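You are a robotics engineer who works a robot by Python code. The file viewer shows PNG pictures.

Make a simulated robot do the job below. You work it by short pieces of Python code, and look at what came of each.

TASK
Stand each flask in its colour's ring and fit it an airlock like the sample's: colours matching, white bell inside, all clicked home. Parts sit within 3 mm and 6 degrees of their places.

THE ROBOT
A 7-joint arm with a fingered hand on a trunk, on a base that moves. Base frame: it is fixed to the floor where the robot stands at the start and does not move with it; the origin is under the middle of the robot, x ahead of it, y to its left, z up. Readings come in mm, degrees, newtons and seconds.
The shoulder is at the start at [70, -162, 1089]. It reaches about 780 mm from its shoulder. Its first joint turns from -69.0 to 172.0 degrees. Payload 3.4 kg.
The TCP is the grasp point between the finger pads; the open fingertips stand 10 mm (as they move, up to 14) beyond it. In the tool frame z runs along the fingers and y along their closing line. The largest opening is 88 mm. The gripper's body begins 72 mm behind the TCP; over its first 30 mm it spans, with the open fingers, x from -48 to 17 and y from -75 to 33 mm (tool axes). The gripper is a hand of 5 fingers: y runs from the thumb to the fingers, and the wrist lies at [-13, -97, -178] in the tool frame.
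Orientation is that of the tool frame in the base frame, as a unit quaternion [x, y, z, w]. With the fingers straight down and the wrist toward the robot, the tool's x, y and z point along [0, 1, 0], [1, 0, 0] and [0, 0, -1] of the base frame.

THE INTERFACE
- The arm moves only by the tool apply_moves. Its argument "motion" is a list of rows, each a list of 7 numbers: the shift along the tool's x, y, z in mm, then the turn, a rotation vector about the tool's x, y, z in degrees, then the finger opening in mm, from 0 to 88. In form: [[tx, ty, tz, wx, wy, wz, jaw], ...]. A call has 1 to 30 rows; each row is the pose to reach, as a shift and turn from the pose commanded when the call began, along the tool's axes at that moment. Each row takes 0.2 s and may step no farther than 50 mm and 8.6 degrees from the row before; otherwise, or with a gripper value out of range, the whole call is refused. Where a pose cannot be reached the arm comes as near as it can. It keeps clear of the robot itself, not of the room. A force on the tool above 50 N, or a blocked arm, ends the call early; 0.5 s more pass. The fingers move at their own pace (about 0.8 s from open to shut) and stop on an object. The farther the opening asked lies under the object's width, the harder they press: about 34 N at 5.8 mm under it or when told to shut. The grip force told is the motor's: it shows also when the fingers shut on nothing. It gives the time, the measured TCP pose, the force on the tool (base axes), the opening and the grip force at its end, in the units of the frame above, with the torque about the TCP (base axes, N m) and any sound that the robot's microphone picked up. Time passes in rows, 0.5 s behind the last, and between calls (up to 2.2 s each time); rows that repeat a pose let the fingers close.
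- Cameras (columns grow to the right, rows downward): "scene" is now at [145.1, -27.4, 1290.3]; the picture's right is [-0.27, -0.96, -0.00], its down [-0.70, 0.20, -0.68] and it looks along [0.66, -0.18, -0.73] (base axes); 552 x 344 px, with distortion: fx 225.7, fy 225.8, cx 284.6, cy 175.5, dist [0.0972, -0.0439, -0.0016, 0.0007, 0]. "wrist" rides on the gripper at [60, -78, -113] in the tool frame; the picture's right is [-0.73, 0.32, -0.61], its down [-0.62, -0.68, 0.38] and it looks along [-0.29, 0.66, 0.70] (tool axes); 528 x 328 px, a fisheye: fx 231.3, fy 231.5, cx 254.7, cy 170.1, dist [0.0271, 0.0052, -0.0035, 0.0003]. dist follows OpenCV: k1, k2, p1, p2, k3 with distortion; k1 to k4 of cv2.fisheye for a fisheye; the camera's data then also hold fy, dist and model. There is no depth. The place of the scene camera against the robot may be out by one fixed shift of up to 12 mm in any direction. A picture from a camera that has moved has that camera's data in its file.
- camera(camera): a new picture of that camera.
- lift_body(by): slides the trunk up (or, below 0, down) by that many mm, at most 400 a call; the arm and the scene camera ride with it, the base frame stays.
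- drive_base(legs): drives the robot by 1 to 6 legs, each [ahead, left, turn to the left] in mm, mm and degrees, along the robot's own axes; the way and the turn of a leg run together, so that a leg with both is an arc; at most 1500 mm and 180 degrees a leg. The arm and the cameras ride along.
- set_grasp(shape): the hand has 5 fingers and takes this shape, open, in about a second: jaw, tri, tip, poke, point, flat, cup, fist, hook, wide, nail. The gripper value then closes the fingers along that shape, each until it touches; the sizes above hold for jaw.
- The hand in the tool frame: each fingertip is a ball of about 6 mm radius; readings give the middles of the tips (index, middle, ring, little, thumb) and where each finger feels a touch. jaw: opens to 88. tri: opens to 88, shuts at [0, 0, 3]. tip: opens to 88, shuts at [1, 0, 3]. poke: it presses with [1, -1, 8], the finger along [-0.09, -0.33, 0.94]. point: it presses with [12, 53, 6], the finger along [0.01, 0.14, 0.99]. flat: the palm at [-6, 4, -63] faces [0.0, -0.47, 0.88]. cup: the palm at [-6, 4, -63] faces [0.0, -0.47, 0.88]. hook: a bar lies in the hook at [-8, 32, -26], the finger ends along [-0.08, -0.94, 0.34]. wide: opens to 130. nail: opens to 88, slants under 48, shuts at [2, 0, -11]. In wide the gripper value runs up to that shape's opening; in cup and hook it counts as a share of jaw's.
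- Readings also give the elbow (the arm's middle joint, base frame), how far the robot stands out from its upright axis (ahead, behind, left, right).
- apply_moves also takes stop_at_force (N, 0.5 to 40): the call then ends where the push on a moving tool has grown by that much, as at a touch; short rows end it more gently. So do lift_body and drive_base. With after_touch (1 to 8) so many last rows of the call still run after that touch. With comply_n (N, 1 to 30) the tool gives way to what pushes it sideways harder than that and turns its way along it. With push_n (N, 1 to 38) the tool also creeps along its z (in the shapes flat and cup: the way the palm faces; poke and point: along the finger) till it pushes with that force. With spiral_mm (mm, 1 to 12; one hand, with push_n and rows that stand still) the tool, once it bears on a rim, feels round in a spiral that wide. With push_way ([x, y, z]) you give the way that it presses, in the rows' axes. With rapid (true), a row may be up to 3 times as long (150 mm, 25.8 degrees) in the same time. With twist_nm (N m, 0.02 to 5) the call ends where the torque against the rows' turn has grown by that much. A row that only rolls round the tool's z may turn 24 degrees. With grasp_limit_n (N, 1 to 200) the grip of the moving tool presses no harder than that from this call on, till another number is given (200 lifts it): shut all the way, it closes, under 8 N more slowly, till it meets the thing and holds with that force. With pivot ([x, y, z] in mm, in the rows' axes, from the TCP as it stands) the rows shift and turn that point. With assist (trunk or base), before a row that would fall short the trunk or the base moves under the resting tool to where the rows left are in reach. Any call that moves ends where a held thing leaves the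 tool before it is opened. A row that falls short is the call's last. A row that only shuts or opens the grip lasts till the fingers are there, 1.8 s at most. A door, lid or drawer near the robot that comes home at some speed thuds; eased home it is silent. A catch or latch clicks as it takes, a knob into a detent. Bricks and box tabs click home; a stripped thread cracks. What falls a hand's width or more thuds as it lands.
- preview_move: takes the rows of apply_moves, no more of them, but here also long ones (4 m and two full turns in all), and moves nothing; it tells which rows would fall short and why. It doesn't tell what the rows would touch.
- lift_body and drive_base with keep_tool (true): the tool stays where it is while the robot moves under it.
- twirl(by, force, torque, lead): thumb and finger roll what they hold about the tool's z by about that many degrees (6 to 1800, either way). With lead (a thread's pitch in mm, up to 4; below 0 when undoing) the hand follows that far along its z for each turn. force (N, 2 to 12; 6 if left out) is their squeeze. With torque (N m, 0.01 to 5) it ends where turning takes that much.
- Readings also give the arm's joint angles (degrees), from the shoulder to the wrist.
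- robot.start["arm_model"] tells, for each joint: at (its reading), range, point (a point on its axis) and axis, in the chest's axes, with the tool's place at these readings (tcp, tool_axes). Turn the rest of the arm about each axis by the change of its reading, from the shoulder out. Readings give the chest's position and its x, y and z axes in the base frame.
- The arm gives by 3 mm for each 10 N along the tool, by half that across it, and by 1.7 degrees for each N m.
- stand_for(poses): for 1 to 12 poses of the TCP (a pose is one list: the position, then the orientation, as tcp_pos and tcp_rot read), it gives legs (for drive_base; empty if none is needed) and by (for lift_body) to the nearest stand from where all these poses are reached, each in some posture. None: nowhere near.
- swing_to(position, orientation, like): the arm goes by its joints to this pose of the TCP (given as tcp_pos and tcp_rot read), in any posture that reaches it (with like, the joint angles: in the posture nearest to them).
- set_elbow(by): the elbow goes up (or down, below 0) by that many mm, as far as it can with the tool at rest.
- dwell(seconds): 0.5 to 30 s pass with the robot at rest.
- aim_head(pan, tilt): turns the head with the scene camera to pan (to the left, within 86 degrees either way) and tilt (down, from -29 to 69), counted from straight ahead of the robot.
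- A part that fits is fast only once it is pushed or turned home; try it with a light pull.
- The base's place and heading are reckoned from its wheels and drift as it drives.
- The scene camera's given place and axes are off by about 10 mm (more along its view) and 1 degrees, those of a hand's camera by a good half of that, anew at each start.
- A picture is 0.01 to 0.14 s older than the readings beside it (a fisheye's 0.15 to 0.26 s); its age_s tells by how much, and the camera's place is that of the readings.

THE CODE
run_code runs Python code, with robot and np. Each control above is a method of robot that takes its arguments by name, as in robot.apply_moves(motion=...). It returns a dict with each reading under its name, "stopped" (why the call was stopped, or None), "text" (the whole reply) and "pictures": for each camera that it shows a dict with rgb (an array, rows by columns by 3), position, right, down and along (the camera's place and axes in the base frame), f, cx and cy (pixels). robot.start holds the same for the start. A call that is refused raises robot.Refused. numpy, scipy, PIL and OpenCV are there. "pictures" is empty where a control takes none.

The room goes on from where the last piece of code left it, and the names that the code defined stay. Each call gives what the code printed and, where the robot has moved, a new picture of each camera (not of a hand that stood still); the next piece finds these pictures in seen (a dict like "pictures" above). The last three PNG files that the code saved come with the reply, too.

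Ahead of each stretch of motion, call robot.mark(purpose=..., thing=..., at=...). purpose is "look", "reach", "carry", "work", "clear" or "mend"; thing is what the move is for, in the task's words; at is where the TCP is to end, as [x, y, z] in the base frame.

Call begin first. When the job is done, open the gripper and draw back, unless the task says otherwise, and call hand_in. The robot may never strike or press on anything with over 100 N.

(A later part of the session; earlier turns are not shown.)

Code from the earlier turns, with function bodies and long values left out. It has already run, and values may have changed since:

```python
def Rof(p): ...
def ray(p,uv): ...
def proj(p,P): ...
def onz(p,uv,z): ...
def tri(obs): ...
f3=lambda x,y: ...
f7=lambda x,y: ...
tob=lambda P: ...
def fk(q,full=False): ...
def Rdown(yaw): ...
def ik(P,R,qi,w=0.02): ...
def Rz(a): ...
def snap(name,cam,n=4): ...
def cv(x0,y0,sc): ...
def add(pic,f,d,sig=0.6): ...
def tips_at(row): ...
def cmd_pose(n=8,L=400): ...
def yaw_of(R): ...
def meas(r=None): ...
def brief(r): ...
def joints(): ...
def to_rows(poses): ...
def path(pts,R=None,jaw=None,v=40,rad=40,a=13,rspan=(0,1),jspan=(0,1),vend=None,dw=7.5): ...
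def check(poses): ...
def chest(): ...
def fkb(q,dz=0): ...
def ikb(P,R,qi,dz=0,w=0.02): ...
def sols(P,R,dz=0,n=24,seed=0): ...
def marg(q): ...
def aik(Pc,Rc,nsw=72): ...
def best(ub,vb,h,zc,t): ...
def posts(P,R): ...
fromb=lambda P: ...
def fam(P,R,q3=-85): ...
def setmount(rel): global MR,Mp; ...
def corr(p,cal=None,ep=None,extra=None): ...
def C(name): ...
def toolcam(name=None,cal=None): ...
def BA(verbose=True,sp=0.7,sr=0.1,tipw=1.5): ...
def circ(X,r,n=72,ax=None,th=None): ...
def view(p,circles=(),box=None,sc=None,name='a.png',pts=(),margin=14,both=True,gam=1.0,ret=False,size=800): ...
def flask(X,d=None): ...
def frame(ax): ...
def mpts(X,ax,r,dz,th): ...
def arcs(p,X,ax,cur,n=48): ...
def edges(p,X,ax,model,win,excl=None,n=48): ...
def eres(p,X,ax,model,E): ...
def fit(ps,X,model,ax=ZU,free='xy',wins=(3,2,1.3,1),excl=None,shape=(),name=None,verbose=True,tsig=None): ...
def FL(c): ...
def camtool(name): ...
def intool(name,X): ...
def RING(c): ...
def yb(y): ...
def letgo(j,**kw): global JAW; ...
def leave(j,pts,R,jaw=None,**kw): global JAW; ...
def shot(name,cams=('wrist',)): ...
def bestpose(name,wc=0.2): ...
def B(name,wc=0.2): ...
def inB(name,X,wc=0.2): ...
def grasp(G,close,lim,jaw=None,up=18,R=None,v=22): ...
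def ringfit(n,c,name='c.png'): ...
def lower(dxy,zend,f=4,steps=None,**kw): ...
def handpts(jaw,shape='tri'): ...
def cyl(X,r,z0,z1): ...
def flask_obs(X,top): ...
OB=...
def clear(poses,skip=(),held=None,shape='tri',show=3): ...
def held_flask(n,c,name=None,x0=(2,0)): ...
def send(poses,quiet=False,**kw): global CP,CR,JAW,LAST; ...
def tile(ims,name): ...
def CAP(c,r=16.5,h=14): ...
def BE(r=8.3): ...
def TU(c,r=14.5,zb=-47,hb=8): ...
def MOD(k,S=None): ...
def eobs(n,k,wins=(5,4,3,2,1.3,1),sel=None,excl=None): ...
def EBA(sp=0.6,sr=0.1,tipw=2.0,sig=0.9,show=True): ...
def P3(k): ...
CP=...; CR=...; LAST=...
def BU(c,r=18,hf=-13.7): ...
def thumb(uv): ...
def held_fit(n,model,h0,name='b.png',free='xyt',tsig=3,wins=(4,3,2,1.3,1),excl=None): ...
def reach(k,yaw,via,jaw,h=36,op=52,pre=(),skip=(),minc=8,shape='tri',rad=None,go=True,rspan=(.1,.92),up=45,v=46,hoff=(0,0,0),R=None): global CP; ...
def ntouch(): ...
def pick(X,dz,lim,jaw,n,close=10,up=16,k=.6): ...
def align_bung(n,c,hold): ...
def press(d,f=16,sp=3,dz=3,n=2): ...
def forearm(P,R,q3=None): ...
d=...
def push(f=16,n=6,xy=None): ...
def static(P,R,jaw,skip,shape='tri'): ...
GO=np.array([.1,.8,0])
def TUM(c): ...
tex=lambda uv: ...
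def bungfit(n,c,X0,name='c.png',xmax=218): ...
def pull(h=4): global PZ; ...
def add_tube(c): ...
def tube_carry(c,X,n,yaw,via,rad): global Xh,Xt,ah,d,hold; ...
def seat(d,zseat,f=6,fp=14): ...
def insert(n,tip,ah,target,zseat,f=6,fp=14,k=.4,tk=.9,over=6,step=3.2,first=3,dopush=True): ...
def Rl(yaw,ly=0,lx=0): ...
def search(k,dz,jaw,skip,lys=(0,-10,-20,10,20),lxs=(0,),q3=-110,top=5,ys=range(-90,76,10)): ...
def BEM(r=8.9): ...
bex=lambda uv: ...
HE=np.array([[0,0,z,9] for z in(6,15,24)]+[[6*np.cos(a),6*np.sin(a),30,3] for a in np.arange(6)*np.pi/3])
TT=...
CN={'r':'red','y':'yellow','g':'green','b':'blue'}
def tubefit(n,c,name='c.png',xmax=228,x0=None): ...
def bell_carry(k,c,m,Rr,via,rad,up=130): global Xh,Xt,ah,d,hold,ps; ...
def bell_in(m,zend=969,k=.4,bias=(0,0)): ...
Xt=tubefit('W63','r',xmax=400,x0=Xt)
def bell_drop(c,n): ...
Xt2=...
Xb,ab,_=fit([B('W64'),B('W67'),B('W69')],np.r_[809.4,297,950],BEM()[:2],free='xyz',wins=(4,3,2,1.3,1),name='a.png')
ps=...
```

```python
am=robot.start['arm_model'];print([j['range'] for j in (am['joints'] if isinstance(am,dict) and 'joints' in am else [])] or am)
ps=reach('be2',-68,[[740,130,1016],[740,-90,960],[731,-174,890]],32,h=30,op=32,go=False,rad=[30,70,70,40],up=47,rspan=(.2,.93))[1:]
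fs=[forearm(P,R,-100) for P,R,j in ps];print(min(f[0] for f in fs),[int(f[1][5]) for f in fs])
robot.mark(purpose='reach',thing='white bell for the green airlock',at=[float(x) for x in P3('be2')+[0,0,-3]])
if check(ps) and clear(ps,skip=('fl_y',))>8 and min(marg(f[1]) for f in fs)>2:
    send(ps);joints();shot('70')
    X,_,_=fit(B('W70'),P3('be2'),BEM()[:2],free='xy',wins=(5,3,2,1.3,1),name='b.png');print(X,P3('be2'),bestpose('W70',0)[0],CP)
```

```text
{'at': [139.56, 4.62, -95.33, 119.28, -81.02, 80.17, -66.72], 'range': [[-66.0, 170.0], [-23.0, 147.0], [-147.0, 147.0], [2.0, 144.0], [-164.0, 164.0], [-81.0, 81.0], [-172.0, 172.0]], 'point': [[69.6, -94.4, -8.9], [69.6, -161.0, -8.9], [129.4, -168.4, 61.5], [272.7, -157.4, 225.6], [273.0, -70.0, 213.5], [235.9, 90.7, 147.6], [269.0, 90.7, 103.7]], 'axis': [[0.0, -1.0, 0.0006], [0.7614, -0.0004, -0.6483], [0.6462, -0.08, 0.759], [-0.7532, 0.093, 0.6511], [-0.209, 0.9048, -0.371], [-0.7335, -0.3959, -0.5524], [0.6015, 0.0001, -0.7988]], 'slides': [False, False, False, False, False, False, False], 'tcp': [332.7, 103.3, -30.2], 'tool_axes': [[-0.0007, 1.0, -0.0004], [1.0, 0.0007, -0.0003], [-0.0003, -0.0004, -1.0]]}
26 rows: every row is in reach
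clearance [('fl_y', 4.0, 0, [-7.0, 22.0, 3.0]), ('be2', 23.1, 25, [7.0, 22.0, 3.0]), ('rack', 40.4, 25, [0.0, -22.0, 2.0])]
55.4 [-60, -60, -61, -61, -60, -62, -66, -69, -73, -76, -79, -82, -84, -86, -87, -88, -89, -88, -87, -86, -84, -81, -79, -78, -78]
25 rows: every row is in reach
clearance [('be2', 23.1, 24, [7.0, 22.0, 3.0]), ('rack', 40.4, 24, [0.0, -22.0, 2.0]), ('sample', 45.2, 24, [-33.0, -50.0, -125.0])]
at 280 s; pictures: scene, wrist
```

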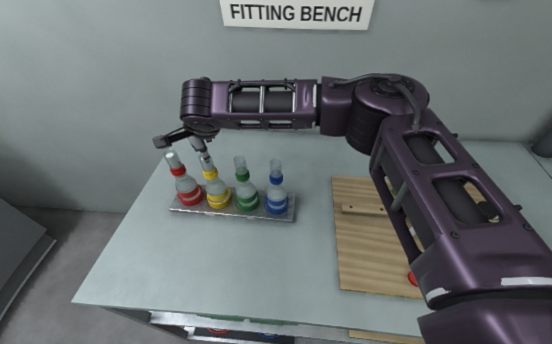

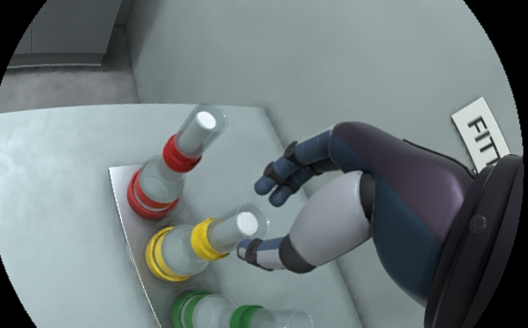

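```python
for yaw,via,rad,rs in [(-68,[[715,215,1016],[735,40,905],[731,-174,868]],[30,60,70,28],(.2,.93)),(-65,[[715,215,1016],[740,60,890],[731,-174,865]],[30,60,80,26],(.25,.95)),(-65,[[715,215,1016],[760,60,890],[731,-174,865]],[30,60,80,26],(.25,.95))]:
    ps=reach('be2',yaw,via,32,h=30,op=32,go=False,rad=rad,up=47,rspan=rs)[1:]
    clear(ps[3:],skip=('fl_y',),show=5)
    fs=[forearm(P,R,-100) for P,R,j in ps];print(min(f[0] for f in fs),[int(f[1][5]) for f in fs])
```

```text
26 rows: every row is in reach
clearance [('fl_y', 4.0, 0, [-7.0, 22.0, 3.0]), ('be2', 23.1, 25, [7.0, 22.0, 3.0]), ('rack', 40.4, 25, [0.0, -22.0, 2.0])]
clearance [('be2', 23.1, 21, [7.0, 22.0, 3.0]), ('rack', 40.4, 21, [0.0, -22.0, 2.0]), ('fl_g', 41.1, 0, [0.0, -22.0, 2.0]), ('sample', 45.2, 21, [-33.0, -50.0, -125.0]), ('fl_b', 45.4, 5, [0.0, -22.0, 2.0])]
55.4 [-60, -60, -61, -61, -60, -62, -67, -70, -74, -77, -80, -82, -83, -84, -85, -85, -86, -86, -86, -86, -84, -81, -79, -78, -78]
26 rows: every row is in reach
clearance [('fl_y', 4.0, 0, [-7.0, 22.0, 3.0]), ('be2', 23.1, 25, [7.0, 22.0, 3.0]), ('rack', 40.1, 25, [0.0, -22.0, 2.0])]
clearance [('be2', 23.1, 21, [7.0, 22.0, 3.0]), ('rack', 40.1, 21, [0.0, -22.0, 2.0]), ('fl_g', 40.9, 0, [0.0, -22.0, 2.0]), ('sample', 42.5, 21, [-33.0, -50.0, -125.0]), ('fl_b', 45.2, 5, [0.0, -22.0, 2.0])]
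53.8 [-60, -60, -61, -61, -61, -60, -61, -65, -69, -71, -73, -75, -77, -78, -79, -80, -81, -81, -82, -82, -82, -80, -77, -76, -76]
26 rows: every row is in reach
clearance [('fl_y', 4.0, 0, [-7.0, 22.0, 3.0]), ('be2', 23.1, 25, [7.0, 22.0, 3.0]), ('rack', 40.1, 25, [0.0, -22.0, 2.0])]
clearance [('be2', 23.1, 21, [7.0, 22.0, 3.0]), ('rack', 40.1, 21, [0.0, -22.0, 2.0]), ('fl_g', 40.7, 0, [0.0, -22.0, 2.0]), ('sample', 42.5, 21, [-33.0, -50.0, -125.0]), ('fl_b', 45.3, 4, [0.0, -22.0, 2.0])]
53.8 [-60, -60, -61, -61, -61, -60, -61, -65, -68, -70, -72, -74, -75, -76, -77, -78, -80, -81, -81, -82, -82, -80, -77, -76, -76]
at 280 s; pictures: scene, wrist
```

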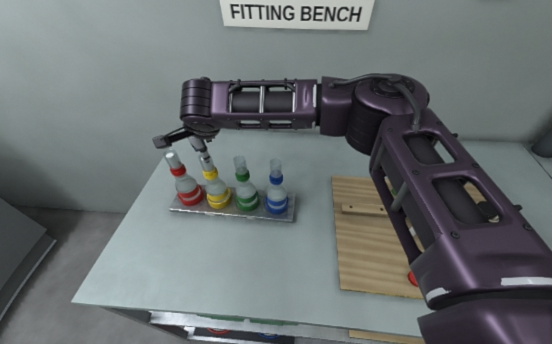

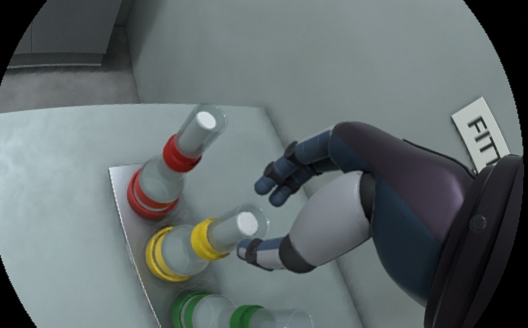

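```python
for yaw in(-60,-65,-70):
    R=yb(yaw);P=P3('be2')-R@GO+[0,0,-2.6]
    print(yaw,static(P,R,30,['be2']),[(q3,forearm(P,R,q3)[0],int(forearm(P,R,q3)[1][5])) for q3 in(-85,-100,-115,-130,-145)])
search('be2',-2.6,30,[],ys=range(-55,60,5),lys=(0,-5,-10,-15,5,10,15,20),lxs=(0,-8,8,-15,15),top=12)
```

```text
-60 (9, 'rack') [(-85, 25.7, -71), (-100, 28.5, -69), (-115, 31.0, -66), (-130, 33.6, -63), (-145, 37.4, -59)]
-65 (10, 'rack') [(-85, 28.0, -75), (-100, 31.7, -72), (-115, 35.5, -69), (-130, 39.4, -66), (-145, 43.1, -62)]
-70 (11, 'rack') [(-85, 31.7, -77), (-100, 35.3, -75), (-115, 39.1, -72), (-130, 44.5, -68), (-145, 49.6, -63)]
be2
   (9.0, -55, 0, 0, (9, 'rack'), 25.0, [80, 77, -111, 90, 45, -64, 110])
   (8.0, -50, 0, 0, (8, 'rack'), 20.1, [78, 79, -109, 91, 43, -61, 106])
   (8.0, -45, 0, 0, (8, 'rack'), 15.9, [79, 80, -110, 92, 42, -57, 103])
   (8.0, -55, 0, 15, (14, 'rack'), 34.1, [83, 77, -111, 79, 69, -58, 89])
   (7.8, -55, 0, 8, (11, 'rack'), 28.7, [83, 78, -112, 85, 57, -60, 100])
   (7.8, -50, 0, 8, (11, 'rack'), 25.6, [80, 79, -109, 85, 56, -57, 95])
   (7.75, -55, -5, 0, (9, 'rack'), 33.5, [79, 75, -109, 87, 47, -68, 106])
   (7.75, -55, 5, 0, (9, 'rack'), 16.3, [77, 80, -109, 92, 42, -60, 114])
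   (7.0, -40, 0, 0, (7, 'rack'), 10.2, [80, 81, -112, 92, 41, -54, 99])
   (7.0, -50, 0, 15, (13, 'rack'), 32.6, [83, 78, -111, 79, 69, -56, 85])
   (7.0, -45, 0, 15, (13, 'rack'), 30.9, [81, 78, -109, 79, 69, -54, 79])
   (6.8, -45, 0, 8, (10, 'rack'), 22.9, [81, 80, -110, 86, 56, -55, 91])
at 280 s; pictures: none, as the robot has not moved
```

```python
ps=reach('be2',-62,[[715,215,1016],[750,60,890],[731,-174,863]],32,h=28,op=32,go=False,rad=[30,60,80,26],up=47,rspan=(.25,.96))[1:]
fs=[forearm(P,R,-108) for P,R,j in ps];print(min(f[0] for f in fs),[int(f[1][5]) for f in fs])
robot.mark(purpose='reach',thing='white bell for the green airlock',at=[float(x) for x in P3('be2')+[0,0,-3]])
if check(ps) and clear(ps,skip=('fl_y',),show=5)>8:
    send(ps);joints();shot('70')
    X,_,_=fit(B('W70'),P3('be2'),BEM()[:2],free='xy',wins=(5,3,2,1.3,1),name='b.png');print(X,P3('be2'),bestpose('W70',0)[0],CP)
```

```text
25 rows: every row is in reach
clearance [('fl_y', 4.0, 0, [-7.0, 22.0, 3.0]), ('be2', 21.4, 24, [7.0, 22.0, 3.0]), ('rack', 37.9, 24, [0.0, -22.0, 2.0])]
51.0 [-54, -55, -55, -55, -55, -55, -58, -62, -65, -68, -70, -71, -73, -74, -75, -76, -77, -77, -78, -78, -77, -74, -73, -73]
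24 rows: every row is in reach
clearance [('be2', 21.4, 23, [7.0, 22.0, 3.0]), ('rack', 37.9, 23, [0.0, -22.0, 2.0]), ('sample', 39.8, 23, [-33.0, -50.0, -125.0]), ('fl_b', 44.3, 7, [0.0, -22.0, 2.0]), ('fl_r', 46.3, 0, [8.0, 27.0, -6.0])]
t 286.2 stop None | P [ 651.9 -370.2  832.4] err [-1.56  0.62 -0.59] yaw -78.2 tilt [-0.04  0.34] F [-0.5, 0.1, -0.5] M [-0.03, 0.03, 0.0] gap 30.8 grip 0.0
    {"joints allow a turn about the tool's z of": [50.0, -60.0]}
   q [77.7, 78.7, -101.3, 92.1, 47.8, -74.1, 110.7] elbow [353.8, -328.6, 1124.2] chest [203.1, 119.0, 1153.6] base [165.1, 117.5, 4.0] tips [[7.7, 21.7, 4.6], [-6.8, 22.4, 3.2], [-21.0, -6.2, -46.9], [-30.7, -7.1, -52.9], [-0.2, -23.3, 2.5]]
fit [ 652.81 -371.6   804.99] tilt  n 48 med 0.07 sd [0.08 0.09] 
[ 652.81 -371.6   804.99] [ 653.72 -371.58  804.99] [ 652.42 -370.05  832.92] [ 653.46 -370.82  832.99]
at 286 s; pictures: scene, wrist, b.png
```

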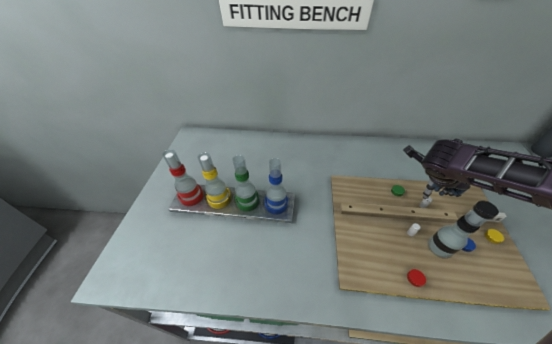

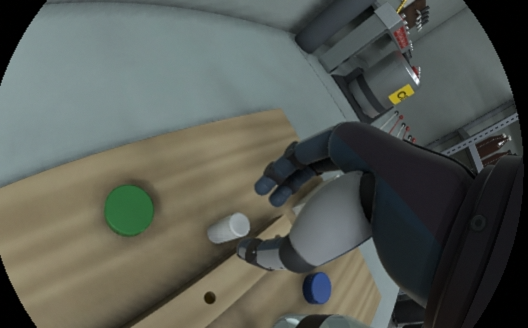

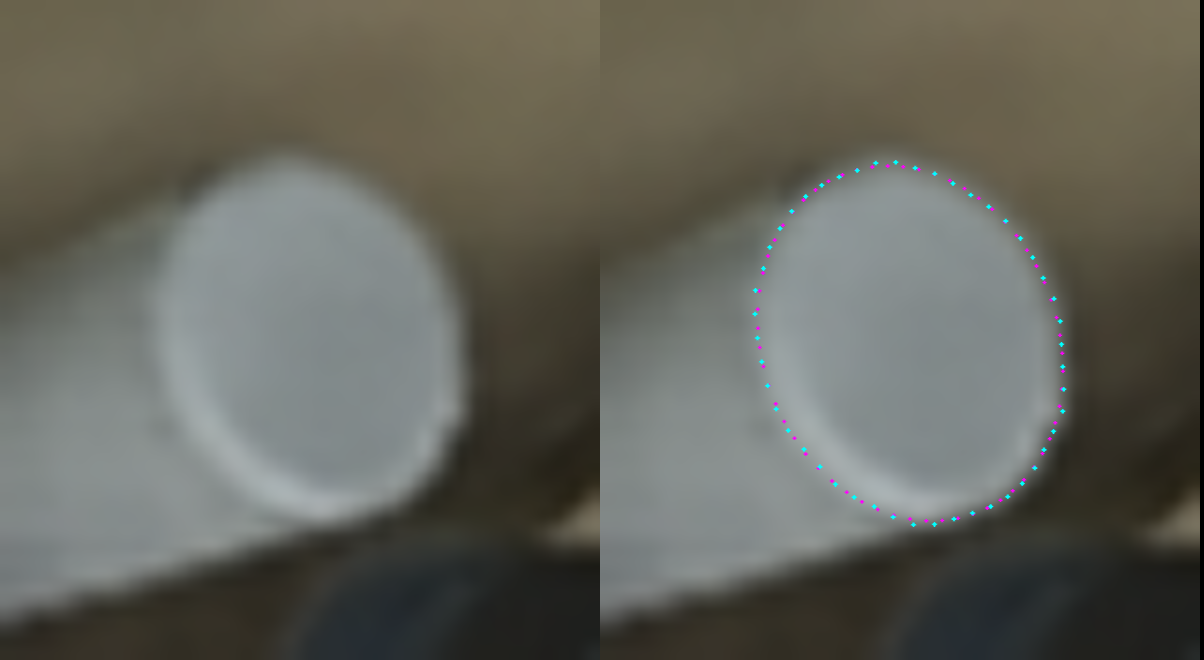

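```python
pick(X,-2.6,8,30,'W70',close=0,up=14)
print(LAST['touch'],LAST['fingertips'])
shot('71');P,R=bestpose('W71')
Xh,ah=held_fit('W71',BEM(),R.T@([*(P+R@[0,1,0])[:2],805]-P),excl=bex);hold=inB('W71',Xh);print(Xh,hold)
# plan of the carry
tp=inB('W71',Xh-ah*35.6);Rr=yb(36);T=TT['g']+[0,0,8]-Rr@tp
for via,rad,up,rs in [([[745,40,920],[720,205,1018]],[50,70,50,17],62,(.08,.8))]:
    ps=path([CP+[0,0,up]]+[fromb(v) for v in via]+[T+[0,0,19],T],Rr,v=47,a=11,rad=rad,vend=4,rspan=rs)
    check(ps);clear(ps[:-3],skip=('be2',),held=HE,show=5)
    fs=[forearm(P_,R_,-102) for P_,R_,j in ps];print(min(f[0] for f in fs),[int(f[1][5]) for f in fs])
```

```text
5 rows: every row is in reach
t 288.9 stop None | P [ 653.6 -370.9  802.3] err [ 0.43  0.39 -0.09] yaw -78.3 tilt [-0.04  0.34] F [-0.1, 1.6, 0.5] M [0.0, 0.02, 0.0] gap 9.7 grip 7.9
    {'touch': [[5.3, 7.2, 3.1], [-5.6, 8.5, 2.6], None, None, [0.9, -7.5, 1.2]], "joints allow a turn about the tool's z of": [60.0, -60.0]}
[[5.3, 7.2, 3.1], [-5.6, 8.5, 2.6], None, None, [0.9, -7.5, 1.2]] [[7.7, 10.1, 3.3], [-6.6, 11.2, 3.1], [-20.3, -5.8, -50.0], [-29.5, -6.9, -54.8], [0.5, -12.2, 1.5]]
fit [ 652.62 -373.01  805.  ] tilt [ 0.65 -2.52] n 46 med 0.27 sd [0.14 0.24 0.44 0.54] 
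held in tool [-1.47  1.81 -2.71] axis in tool [0.13 2.32]
[ 652.62 -373.01  805.  ] [-1.47  1.81 -2.71]
27 rows: every row is in reach
clearance [('rack', 10.4, 0, [0.0, 0.0, 24.0]), ('fl_g', 19.1, 23, [0.0, 0.0, 24.0]), ('fl_b', 26.4, 17, [6.0, 0.0, 30.0]), ('sample', 39.3, 0, [-33.0, -50.0, -125.0]), ('cap_g', 49.5, 0, [0.0, 0.0, 24.0])]
32.6 [-71, -72, -75, -78, -79, -78, -78, -77, -76, -75, -73, -72, -70, -69, -67, -64, -62, -61, -62, -62, -62, -62, -62, -63, -63, -63, -62]
at 289 s; pictures: scene, wrist, b.png
```

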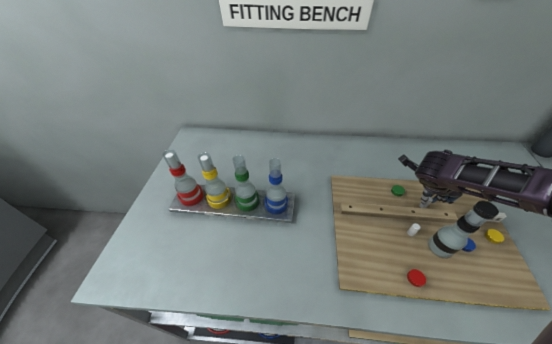

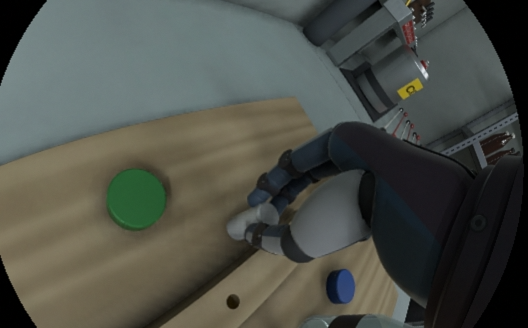

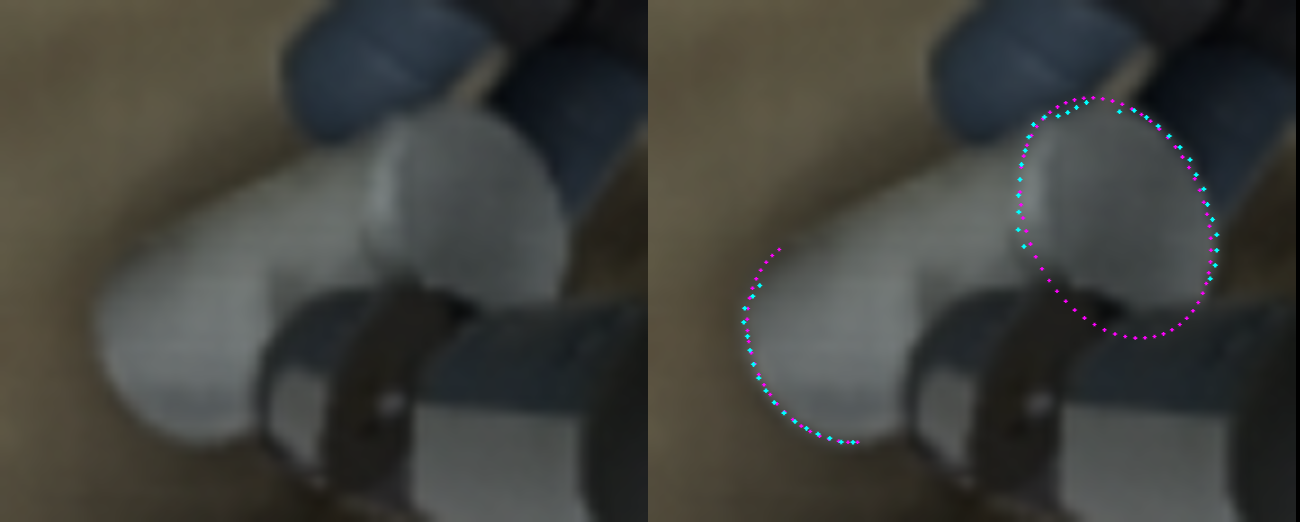

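```python
def bell_go(ps,k,c,n):
    global Xh,ah,Xt,d
    robot.mark(purpose='carry',thing='white bell for the %s airlock'%CN[c],at=[float(ps[-1][0][0]),float(ps[-1][0][1]),969])
    send(ps);joints();shot(n);m='W'+n;OB.pop(k)
    P,R=bestpose(m);Xh,ah,_=fit(B(m),P+R@hold,BEM(),free='xyt',wins=(4,3,2,1.3,1),name='b.png',tsig=3,excl=bex);print(inB(m,Xh))
    Xt=tubefit(m,c);d=Xt-(Xh-ah*35.6);print('pose',bestpose(m,0)[0],'cmd',CP,'tip',Xh-ah*35.6,'shift',d)
bell_go(ps,'be2','g','72')
```

```text
t 295.3 stop None | P [760.6 134.7 998.7] err [1.68 0.37 0.54] yaw 19.6 tilt [-0.41  0.01] F [-0.1, -0.6, 0.0] M [-0.01, -0.02, -0.01] gap 10.5 grip 7.9
    {'touch': [[5.3, 5.7, 3.0], [-4.5, 7.7, 2.6], None, None, [-0.3, -9.2, 1.7]], "joints allow a turn about the tool's z of": [80.0, -80.0]}
   q [98.1, 31.1, -93.4, 100.4, 64.1, -68.2, 60.0] elbow [530.4, -154.1, 1187.1] chest [203.5, 120.1, 1153.8] base [165.1, 117.5, 4.0] tips [[7.7, 9.0, 3.6], [-8.2, 11.2, 3.8], [-21.3, -4.2, -55.2], [-31.1, -5.1, -58.7], [0.7, -13.1, 2.1]]
fit [ 761.63  134.35 1001.7 ] tilt [1.5  2.68] n 51 med 0.10 sd [0.12 0.12 0.3  0.31] 
[-1.24  0.97 -2.7 ]
fit [760.03 133.56 957.3 ] tilt  n 60 med 0.24 sd [0.1  0.15] 
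pose [760.61 135.4  999.21] cmd [758.92 134.33 998.16] tip [760.7  132.68 966.15] shift [-0.67  0.87 -8.85]
at 295 s; pictures: scene, wrist, b.png, c.png
```

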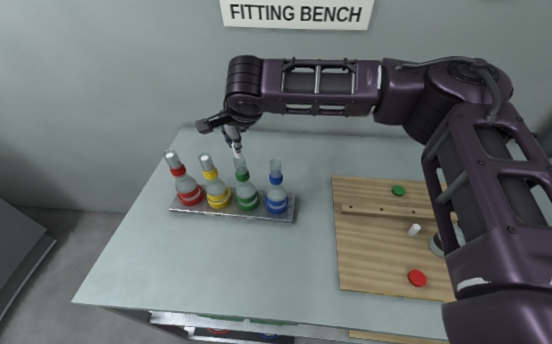

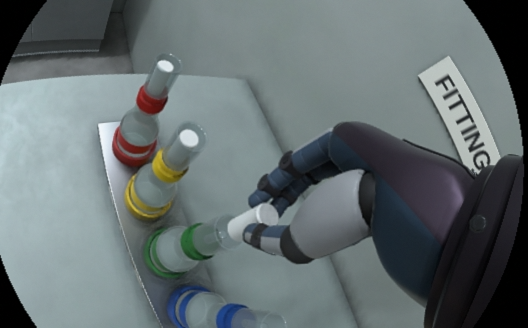

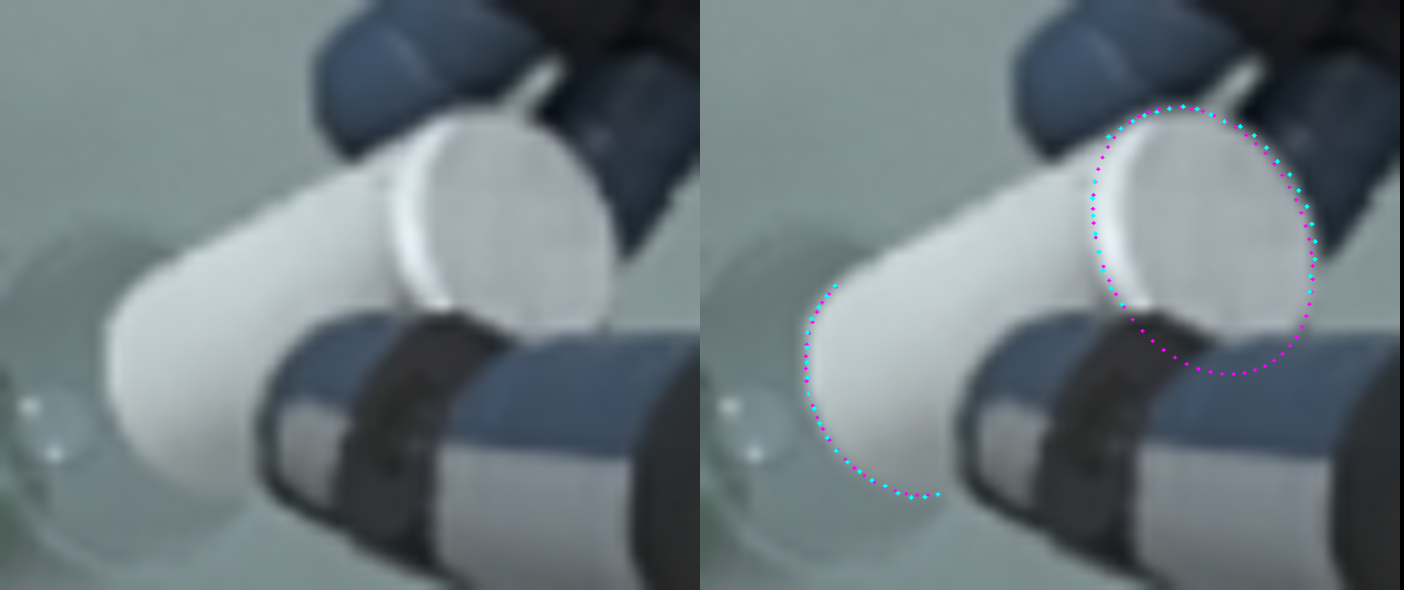

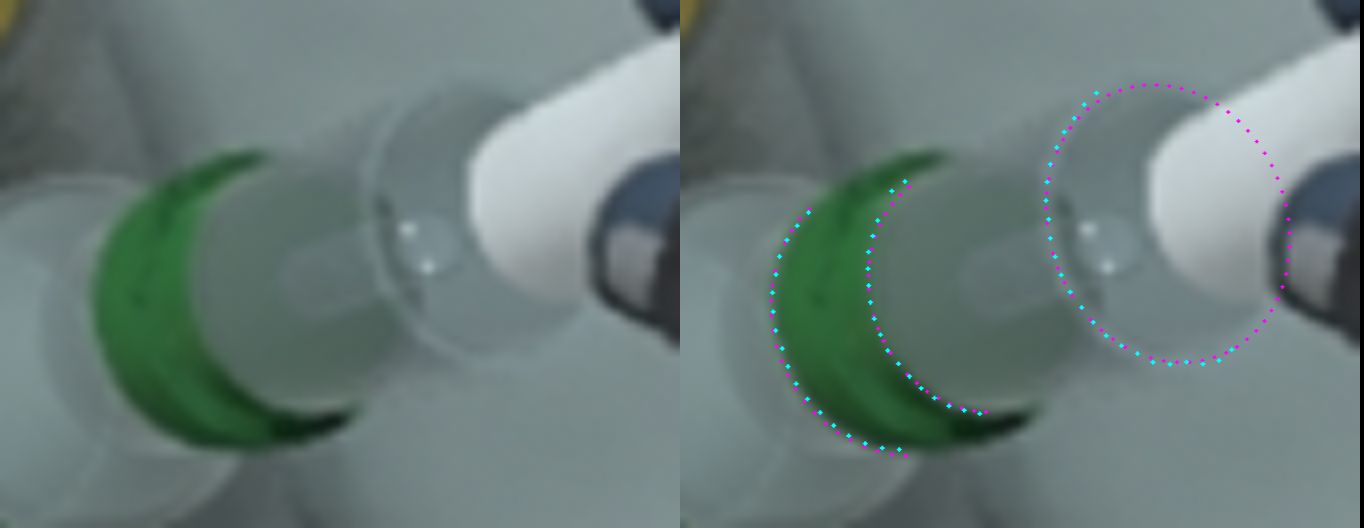

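```python
insert('W72',Xh-ah*35.6,ah,Xt+[-.3,-.5,0],969.5,f=2.5,over=0,step=4.5,first=4,dopush=False,tk=.8)
shot('73');P,R=bestpose('W73')
hold=inB('W72',Xh)
Xh,ah,_=fit(B('W73'),P+R@hold,BEM()[:2],free='xy',wins=(4,3,2,1.3,1),name='b.png',excl=bex);print(Xh,Xt,inB('W73',Xh))
```

```text
shift [-0.98 -0.43] turn [ 2.14 -1.2   0.  ]
t 297.4 stop None | P [757.4 135.6 970.9] err [-0.54  1.69  1.4 ] yaw 19.8 tilt [0.88 2.04] F [-0.4, -0.6, -0.5] M [0.0, 0.0, 0.01] gap 9.3 grip 8.5
    {'touch': [[5.7, 5.8, 3.3], [-5.5, 8.7, 2.8], None, None, [-1.0, -8.3, 2.9]], "joints allow a turn about the tool's z of": [90.0, -90.0]}
z 970.9 expected 969.5 HEARD None
fit [759.11 133.61 972.71] tilt  n 29 med 0.32 sd [0.26 0.15] 
[759.11 133.61 972.71] [760.03 133.56 957.3 ] [-1.93  1.14 -2.72]
at 297 s; pictures: scene, wrist, b.png
```

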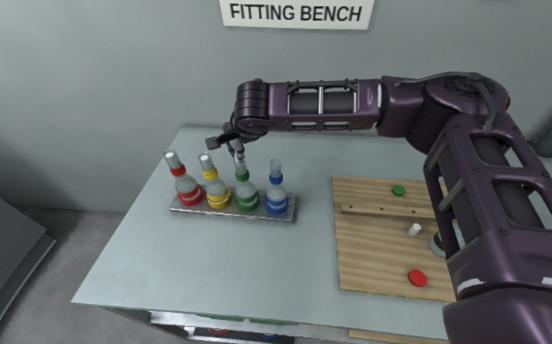

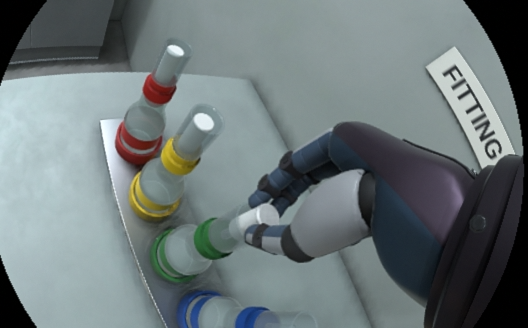

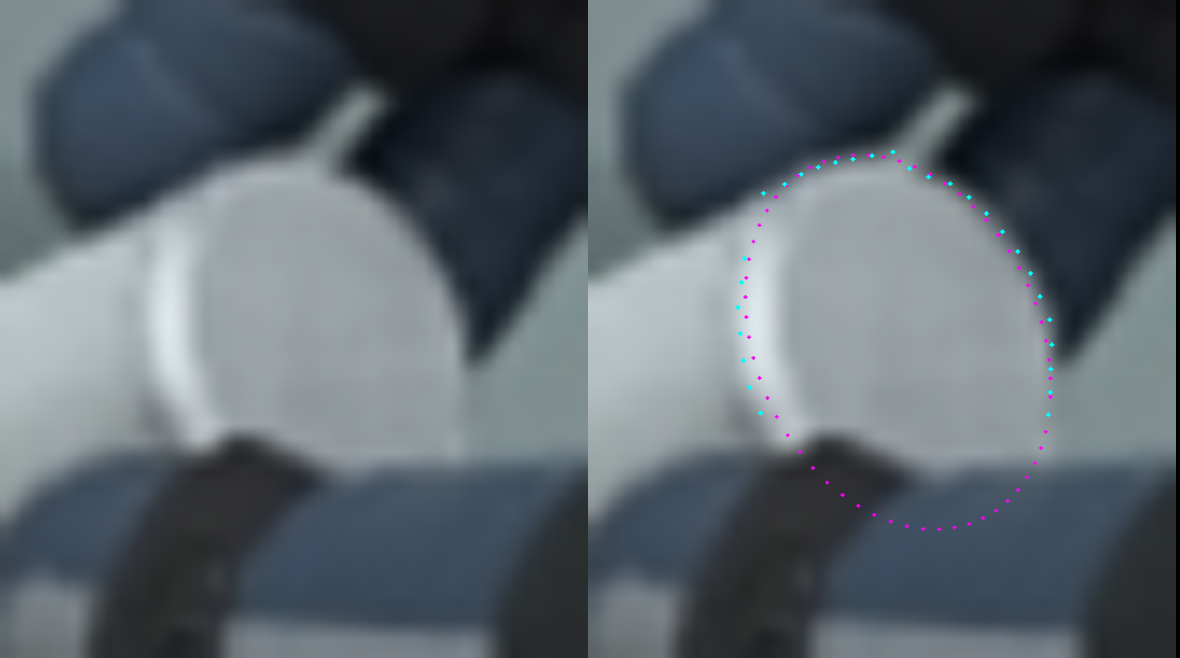

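```python
bell_drop('g','74')
search('be3',-3.5,30,[],ys=range(-20,30,3),lys=(-10,-12,-14,-16),top=8)
Rb=Rl(2,-15)
ps=reach('be3',0,[[690,200,1016],[655,20,915],[639,-112,866]],32,h=28,op=32,go=False,rad=[30,60,70,28],up=47,rspan=(.15,.85),R=Rb)[1:]
clear(ps[3:],skip=('fl_g',),show=5)
fs=[forearm(P,R,-100) for P,R,j in ps];print([f[0] for f in fs],[f[1].astype(int).tolist() for f in fs[::3]])
```

```text
t 299.0 stop None | P [757.6 135.6 970.9] err [-0.34  1.69  1.4 ] yaw 19.8 tilt [0.88 2.04] F [-0.3, 0.1, -0.1] M [0.01, 0.03, 0.03] gap 32.8 grip 0.1
    {'mean force': [-0.16, 0.22, -0.07], "joints allow a turn about the tool's z of": [90.0, -90.0]}
None
fit [759.56 135.39 950.  ] tilt  n 34 med 0.11 sd [0.1  0.15] 
bell [759.56 135.39 950.  ] tube [760.03 133.56 957.3 ]
be3
   (13.0, 4, -16, 0, (17, 'rack'), 53.7, [71, 92, -111, 120, 17, -52, 77])
   (13.0, 7, -16, 0, (17, 'sample'), 50.5, [68, 93, -108, 120, 16, -49, 75])
   (12.0, -2, -16, 0, (16, 'sample'), 59.5, [96, 91, -135, 120, 19, -58, 81])
   (12.0, 1, -16, 0, (16, 'sample'), 56.9, [78, 91, -117, 120, 18, -55, 79])
   (12.0, 10, -16, 0, (16, 'sample'), 47.2, [66, 94, -106, 119, 16, -46, 73])
   (11.5, 1, -14, 0, (15, 'sample'), 52.1, [68, 92, -107, 120, 18, -52, 79])
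   (11.5, 4, -14, 0, (15, 'sample'), 48.9, [65, 93, -105, 119, 18, -49, 77])
   (11.0, -8, -16, 0, (15, 'sample'), 63.2, [79, 89, -117, 120, 21, -63, 86])
18 rows: every row is in reach
clearance [('fl_g', 4.6, 0, [0.0, -22.0, 2.0]), ('sample', 17.9, 17, [-33.0, -36.0, -117.0]), ('be3', 19.8, 17, [7.0, 22.0, 3.0])]
clearance [('sample', 17.9, 13, [-33.0, -36.0, -117.0]), ('be3', 19.8, 13, [7.0, 22.0, 3.0]), ('fl_b', 35.4, 0, [0.0, -22.0, 2.0]), ('rack', 40.2, 13, [7.0, 22.0, 3.0]), ('fl_y', 74.5, 0, [8.0, 27.0, -6.0])]
[238.9, 249.7, 242.5, 227.1, 213.4, 198.1, 185.9, 173.7, 165.0, 155.5, 142.6, 127.7, 108.1, 87.5, 73.7, 66.8, 64.8] [[100, 33, -100, 103, 61, -61, 65], [107, 46, -101, 113, 66, -65, 62], [102, 65, -100, 127, 57, -74, 65], [90, 82, -102, 133, 42, -75, 68], [80, 96, -102, 129, 32, -65, 67], [66, 96, -99, 124, 25, -55, 72]]
at 299 s; pictures: scene, wrist, b.png
```

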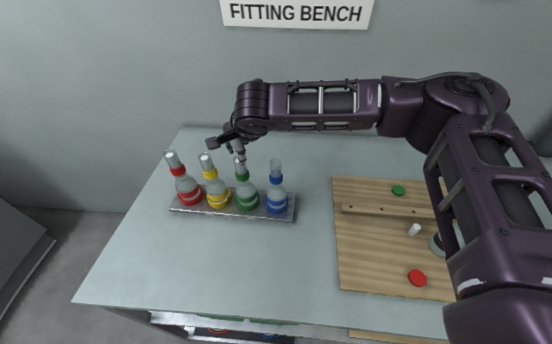

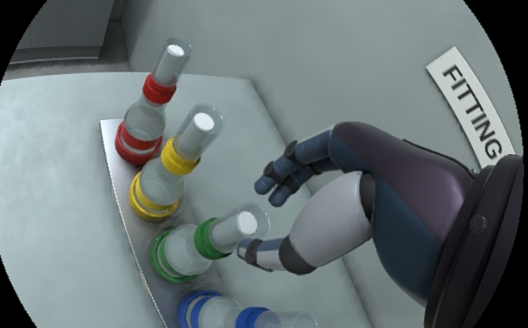

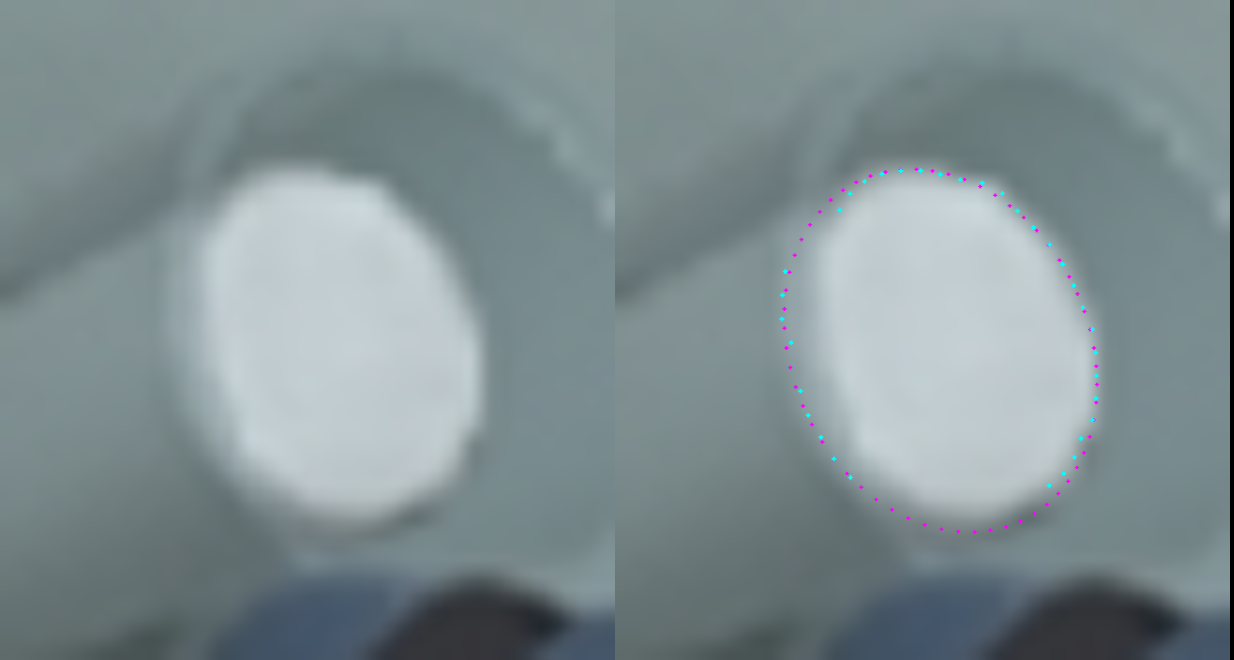

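```python
Xt2,_,_=fit(B('W74'),Xt,TUM('g')[:2]+[(18,-65.3,'near','gi',.2)],free='xy',wins=(3,2,1.3,1),name='c.png',excl=lambda uv:(uv[0]>236 and uv[1]>234));print('green tube',Xt2)
Rb=Rl(4,-16);off=np.r_[-(Rb@[0,0,3])[:2],0]
ps=reach('be3',0,[[690,200,1016],[658,20,915],[640,-108,866]],32,h=28,op=32,go=False,rad=[30,60,70,28],up=47,rspan=(.15,.8),R=Rb,hoff=off)[1:]
robot.mark(purpose='reach',thing='white bell for the blue airlock',at=[float(x) for x in P3('be3')+[0,0,-3]])
if check(ps) and clear(ps,skip=('fl_g',),show=5)>12:
    send(ps);joints();shot('75')
    X,_,_=fit(B('W75'),P3('be3'),BEM()[:2],free='xy',wins=(5,3,2,1.3,1),name='b.png');print(X,P3('be3'),bestpose('W75',0)[0],CP)
```

```text
fit [759.52 134.15 957.3 ] tilt  n 61 med 0.27 sd [0.12 0.14] 
green tube [759.52 134.15 957.3 ]
18 rows: every row is in reach
clearance [('fl_g', 4.6, 0, [0.0, -22.0, 2.0]), ('sample', 19.5, 17, [-33.0, -36.0, -117.0]), ('be3', 19.8, 17, [7.0, 22.0, 3.0])]
17 rows: every row is in reach
clearance [('sample', 19.5, 16, [-33.0, -36.0, -117.0]), ('be3', 19.8, 16, [7.0, 22.0, 3.0]), ('rack', 40.2, 16, [7.0, 22.0, 3.0]), ('fl_b', 44.8, 5, [7.0, 22.0, 3.0]), ('fl_y', 45.8, 0, [8.0, 27.0, -6.0])]
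t 302.8 stop None | P [ 580.4 -290.3  833.7] err [ 0.09 -0.25  0.68] yaw -12.3 tilt [ -3.54 -14.96] F [-0.2, 0.6, -0.3] M [0.0, -0.03, 0.01] gap 32.7 grip 0.1
    {"joints allow a turn about the tool's z of": [30.0, -140.0]}
   q [79.4, 95.9, -111.6, 123.7, 24.3, -55.1, 68.8] elbow [260.9, -347.5, 1137.2] chest [202.1, 120.0, 1154.0] base [165.1, 117.5, 4.0] tips [[7.0, 22.2, 3.8], [-7.0, 22.5, 2.9], [-21.5, -6.3, -46.2], [-31.4, -6.7, -52.4], [0.1, -23.5, 1.7]]
fit [ 579.75 -290.11  804.99] tilt  n 46 med 0.12 sd [0.09 0.1 ] 
[ 579.75 -290.11  804.99] [ 580.94 -290.93  804.99] [ 580.08 -289.62  833.52] [ 580.31 -290.05  833.02]
at 303 s; pictures: scene, wrist, c.png, b.png
```

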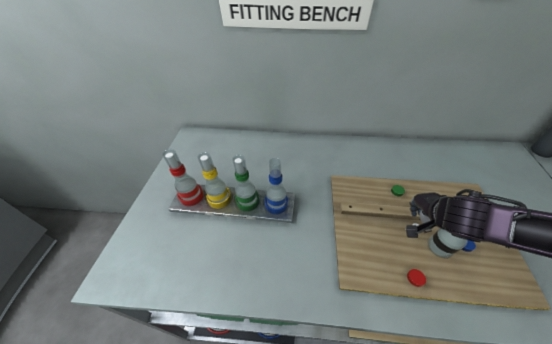

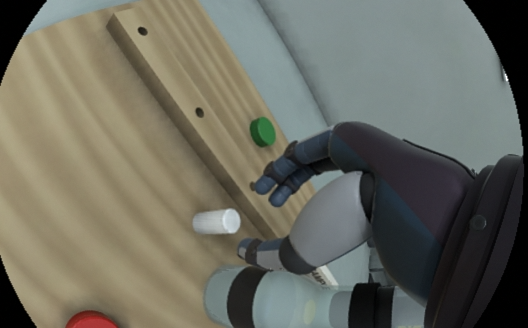

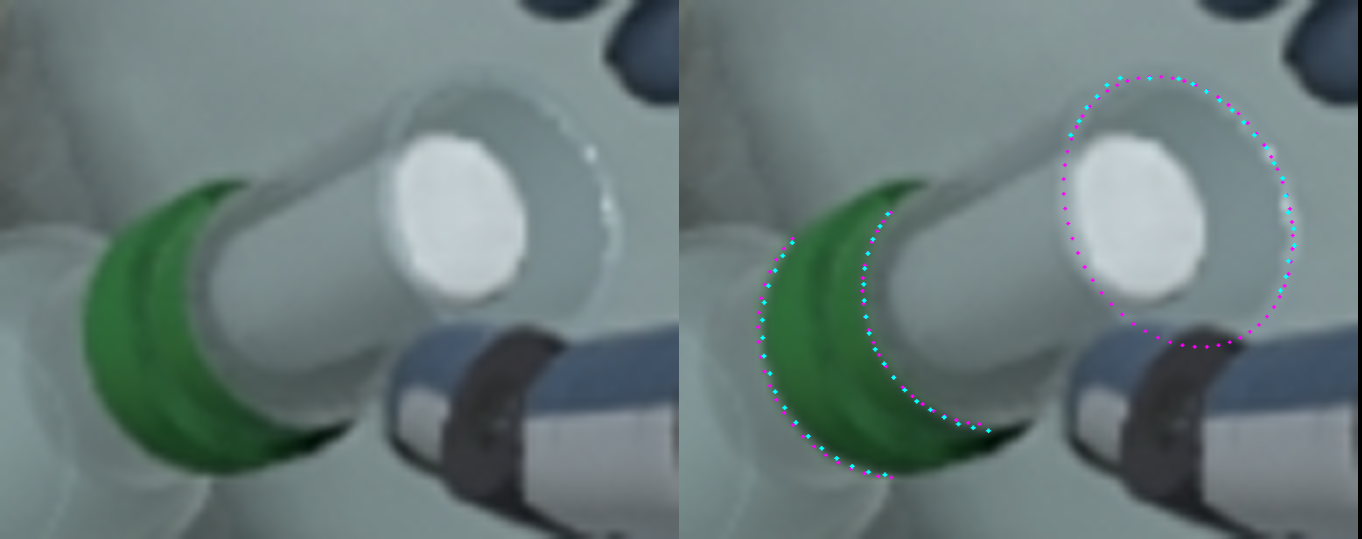

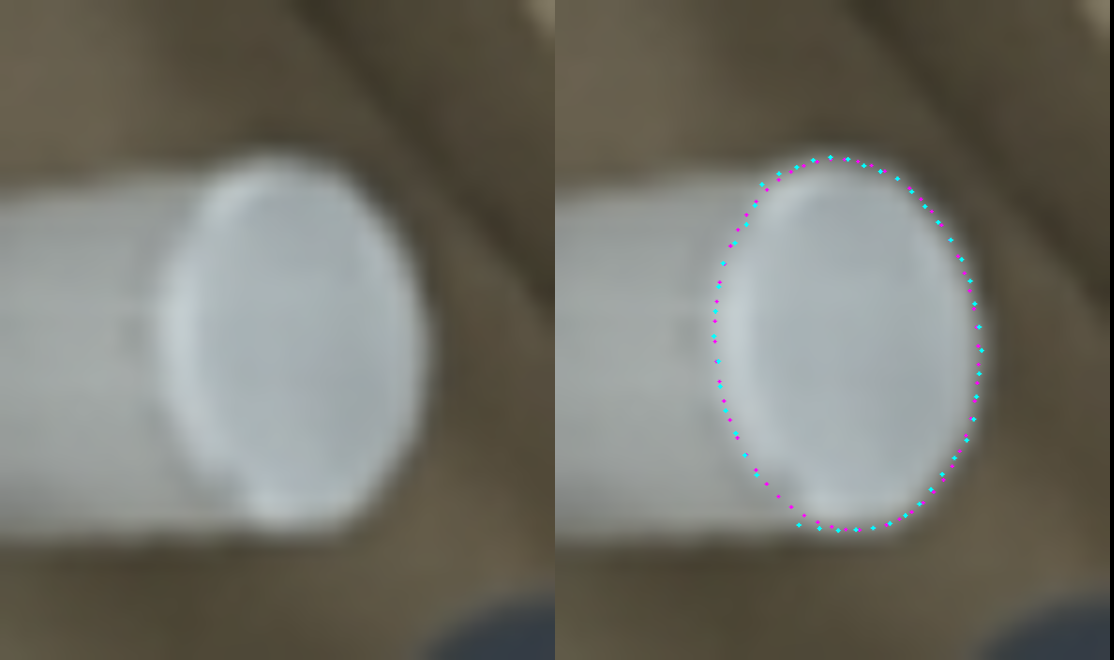

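```python
G=X+off-CR@GO+[0,0,-3.6];print(static(G,CR,30,['be3']),forearm(G,CR))
pick(X+off,-3.6,8,30,'W75',close=0,up=14)
print(LAST['touch'],LAST['fingertips'])
shot('76');P,R=bestpose('W76')
Xh,ah,_=fit(B('W76'),np.r_[X[:2],805],BEM(),free='xyt',wins=(4,3,2,1.3,1),name='b.png',tsig=5,excl=bex);hold=inB('W76',Xh);print(Xh,hold,np.degrees(R.T@ah))
```

```text
(16, 'sample') (55.2, array([  75.,   92., -114.,  120.,   17.,  -53.,   77.]))
5 rows: every row is in reach
t 306.0 stop None | P [ 579.3 -288.8  800.7] err [ 0.04  0.69 -0.72] yaw -12.2 tilt [ -3.47 -15.05] F [-0.2, 0.0, -0.4] M [0.0, 0.0, 0.01] gap 10.7 grip 7.0
    {'touch': [[4.3, 4.9, 3.6], [-7.0, 7.3, 3.1], None, None, [-0.6, -8.2, 2.7]], "joints allow a turn about the tool's z of": [30.0, -30.0]}
[[4.3, 4.9, 3.6], [-7.0, 7.3, 3.1], None, None, [-0.6, -8.2, 2.7]] [[6.6, 6.3, 3.3], [-8.6, 12.1, 3.5], [-20.9, -6.0, -52.9], [-30.5, -6.4, -57.0], [0.5, -12.6, 2.2]]
fit [ 577.6  -293.94  805.  ] tilt [-0.78 -0.85] n 44 med 0.13 sd [0.17 0.14 0.43 0.33] 
[ 577.6  -293.94  805.  ] [-5.99 -0.87 -2.11] [-16.43  -0.83 -54.88]
at 306 s; pictures: scene, wrist, b.png
```

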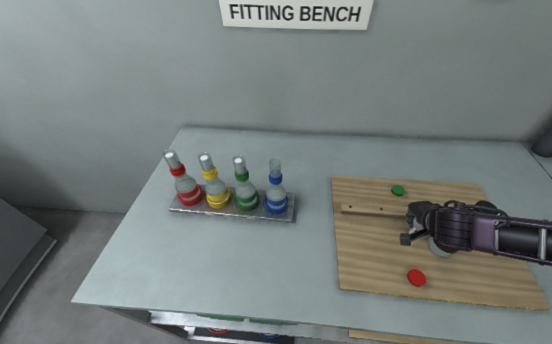

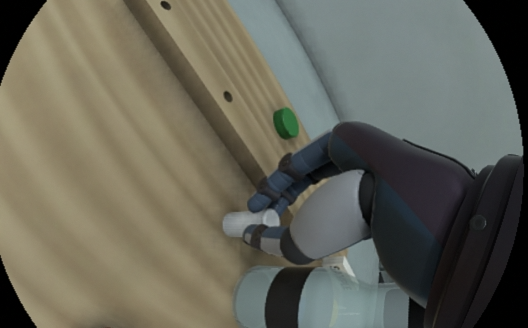

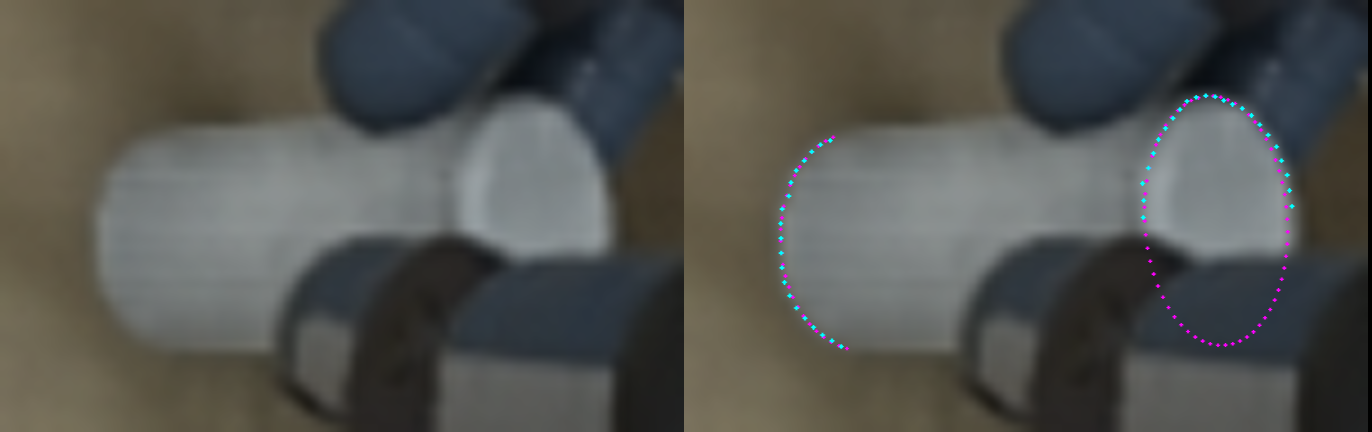

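```python
for n in('77','78','79'):
    shot(n)
    Xq,aq,_=fit(B('W'+n),Xh,BEM(),free='xyt',wins=(3,2,1.3,1),name='b.png',tsig=5,excl=bex);print(inB('W'+n,Xq))
o=robot.camera(camera='wrist');print(o['text'])
```

```text
fit [ 577.58 -293.94  805.  ] tilt [-0.82 -0.85] n 44 med 0.13 sd [0.17 0.13 0.43 0.33] 
[-5.99 -0.88 -2.11]
fit [ 577.6  -293.96  805.  ] tilt [-0.78 -0.89] n 44 med 0.16 sd [0.17 0.14 0.49 0.35] 
[-6.   -0.86 -2.11]
fit [ 577.59 -293.96  805.  ] tilt [-0.83 -0.88] n 44 med 0.14 sd [0.17 0.13 0.45 0.33] 
[-6.   -0.87 -2.11]
taken
at 306 s; pictures: b.png
```

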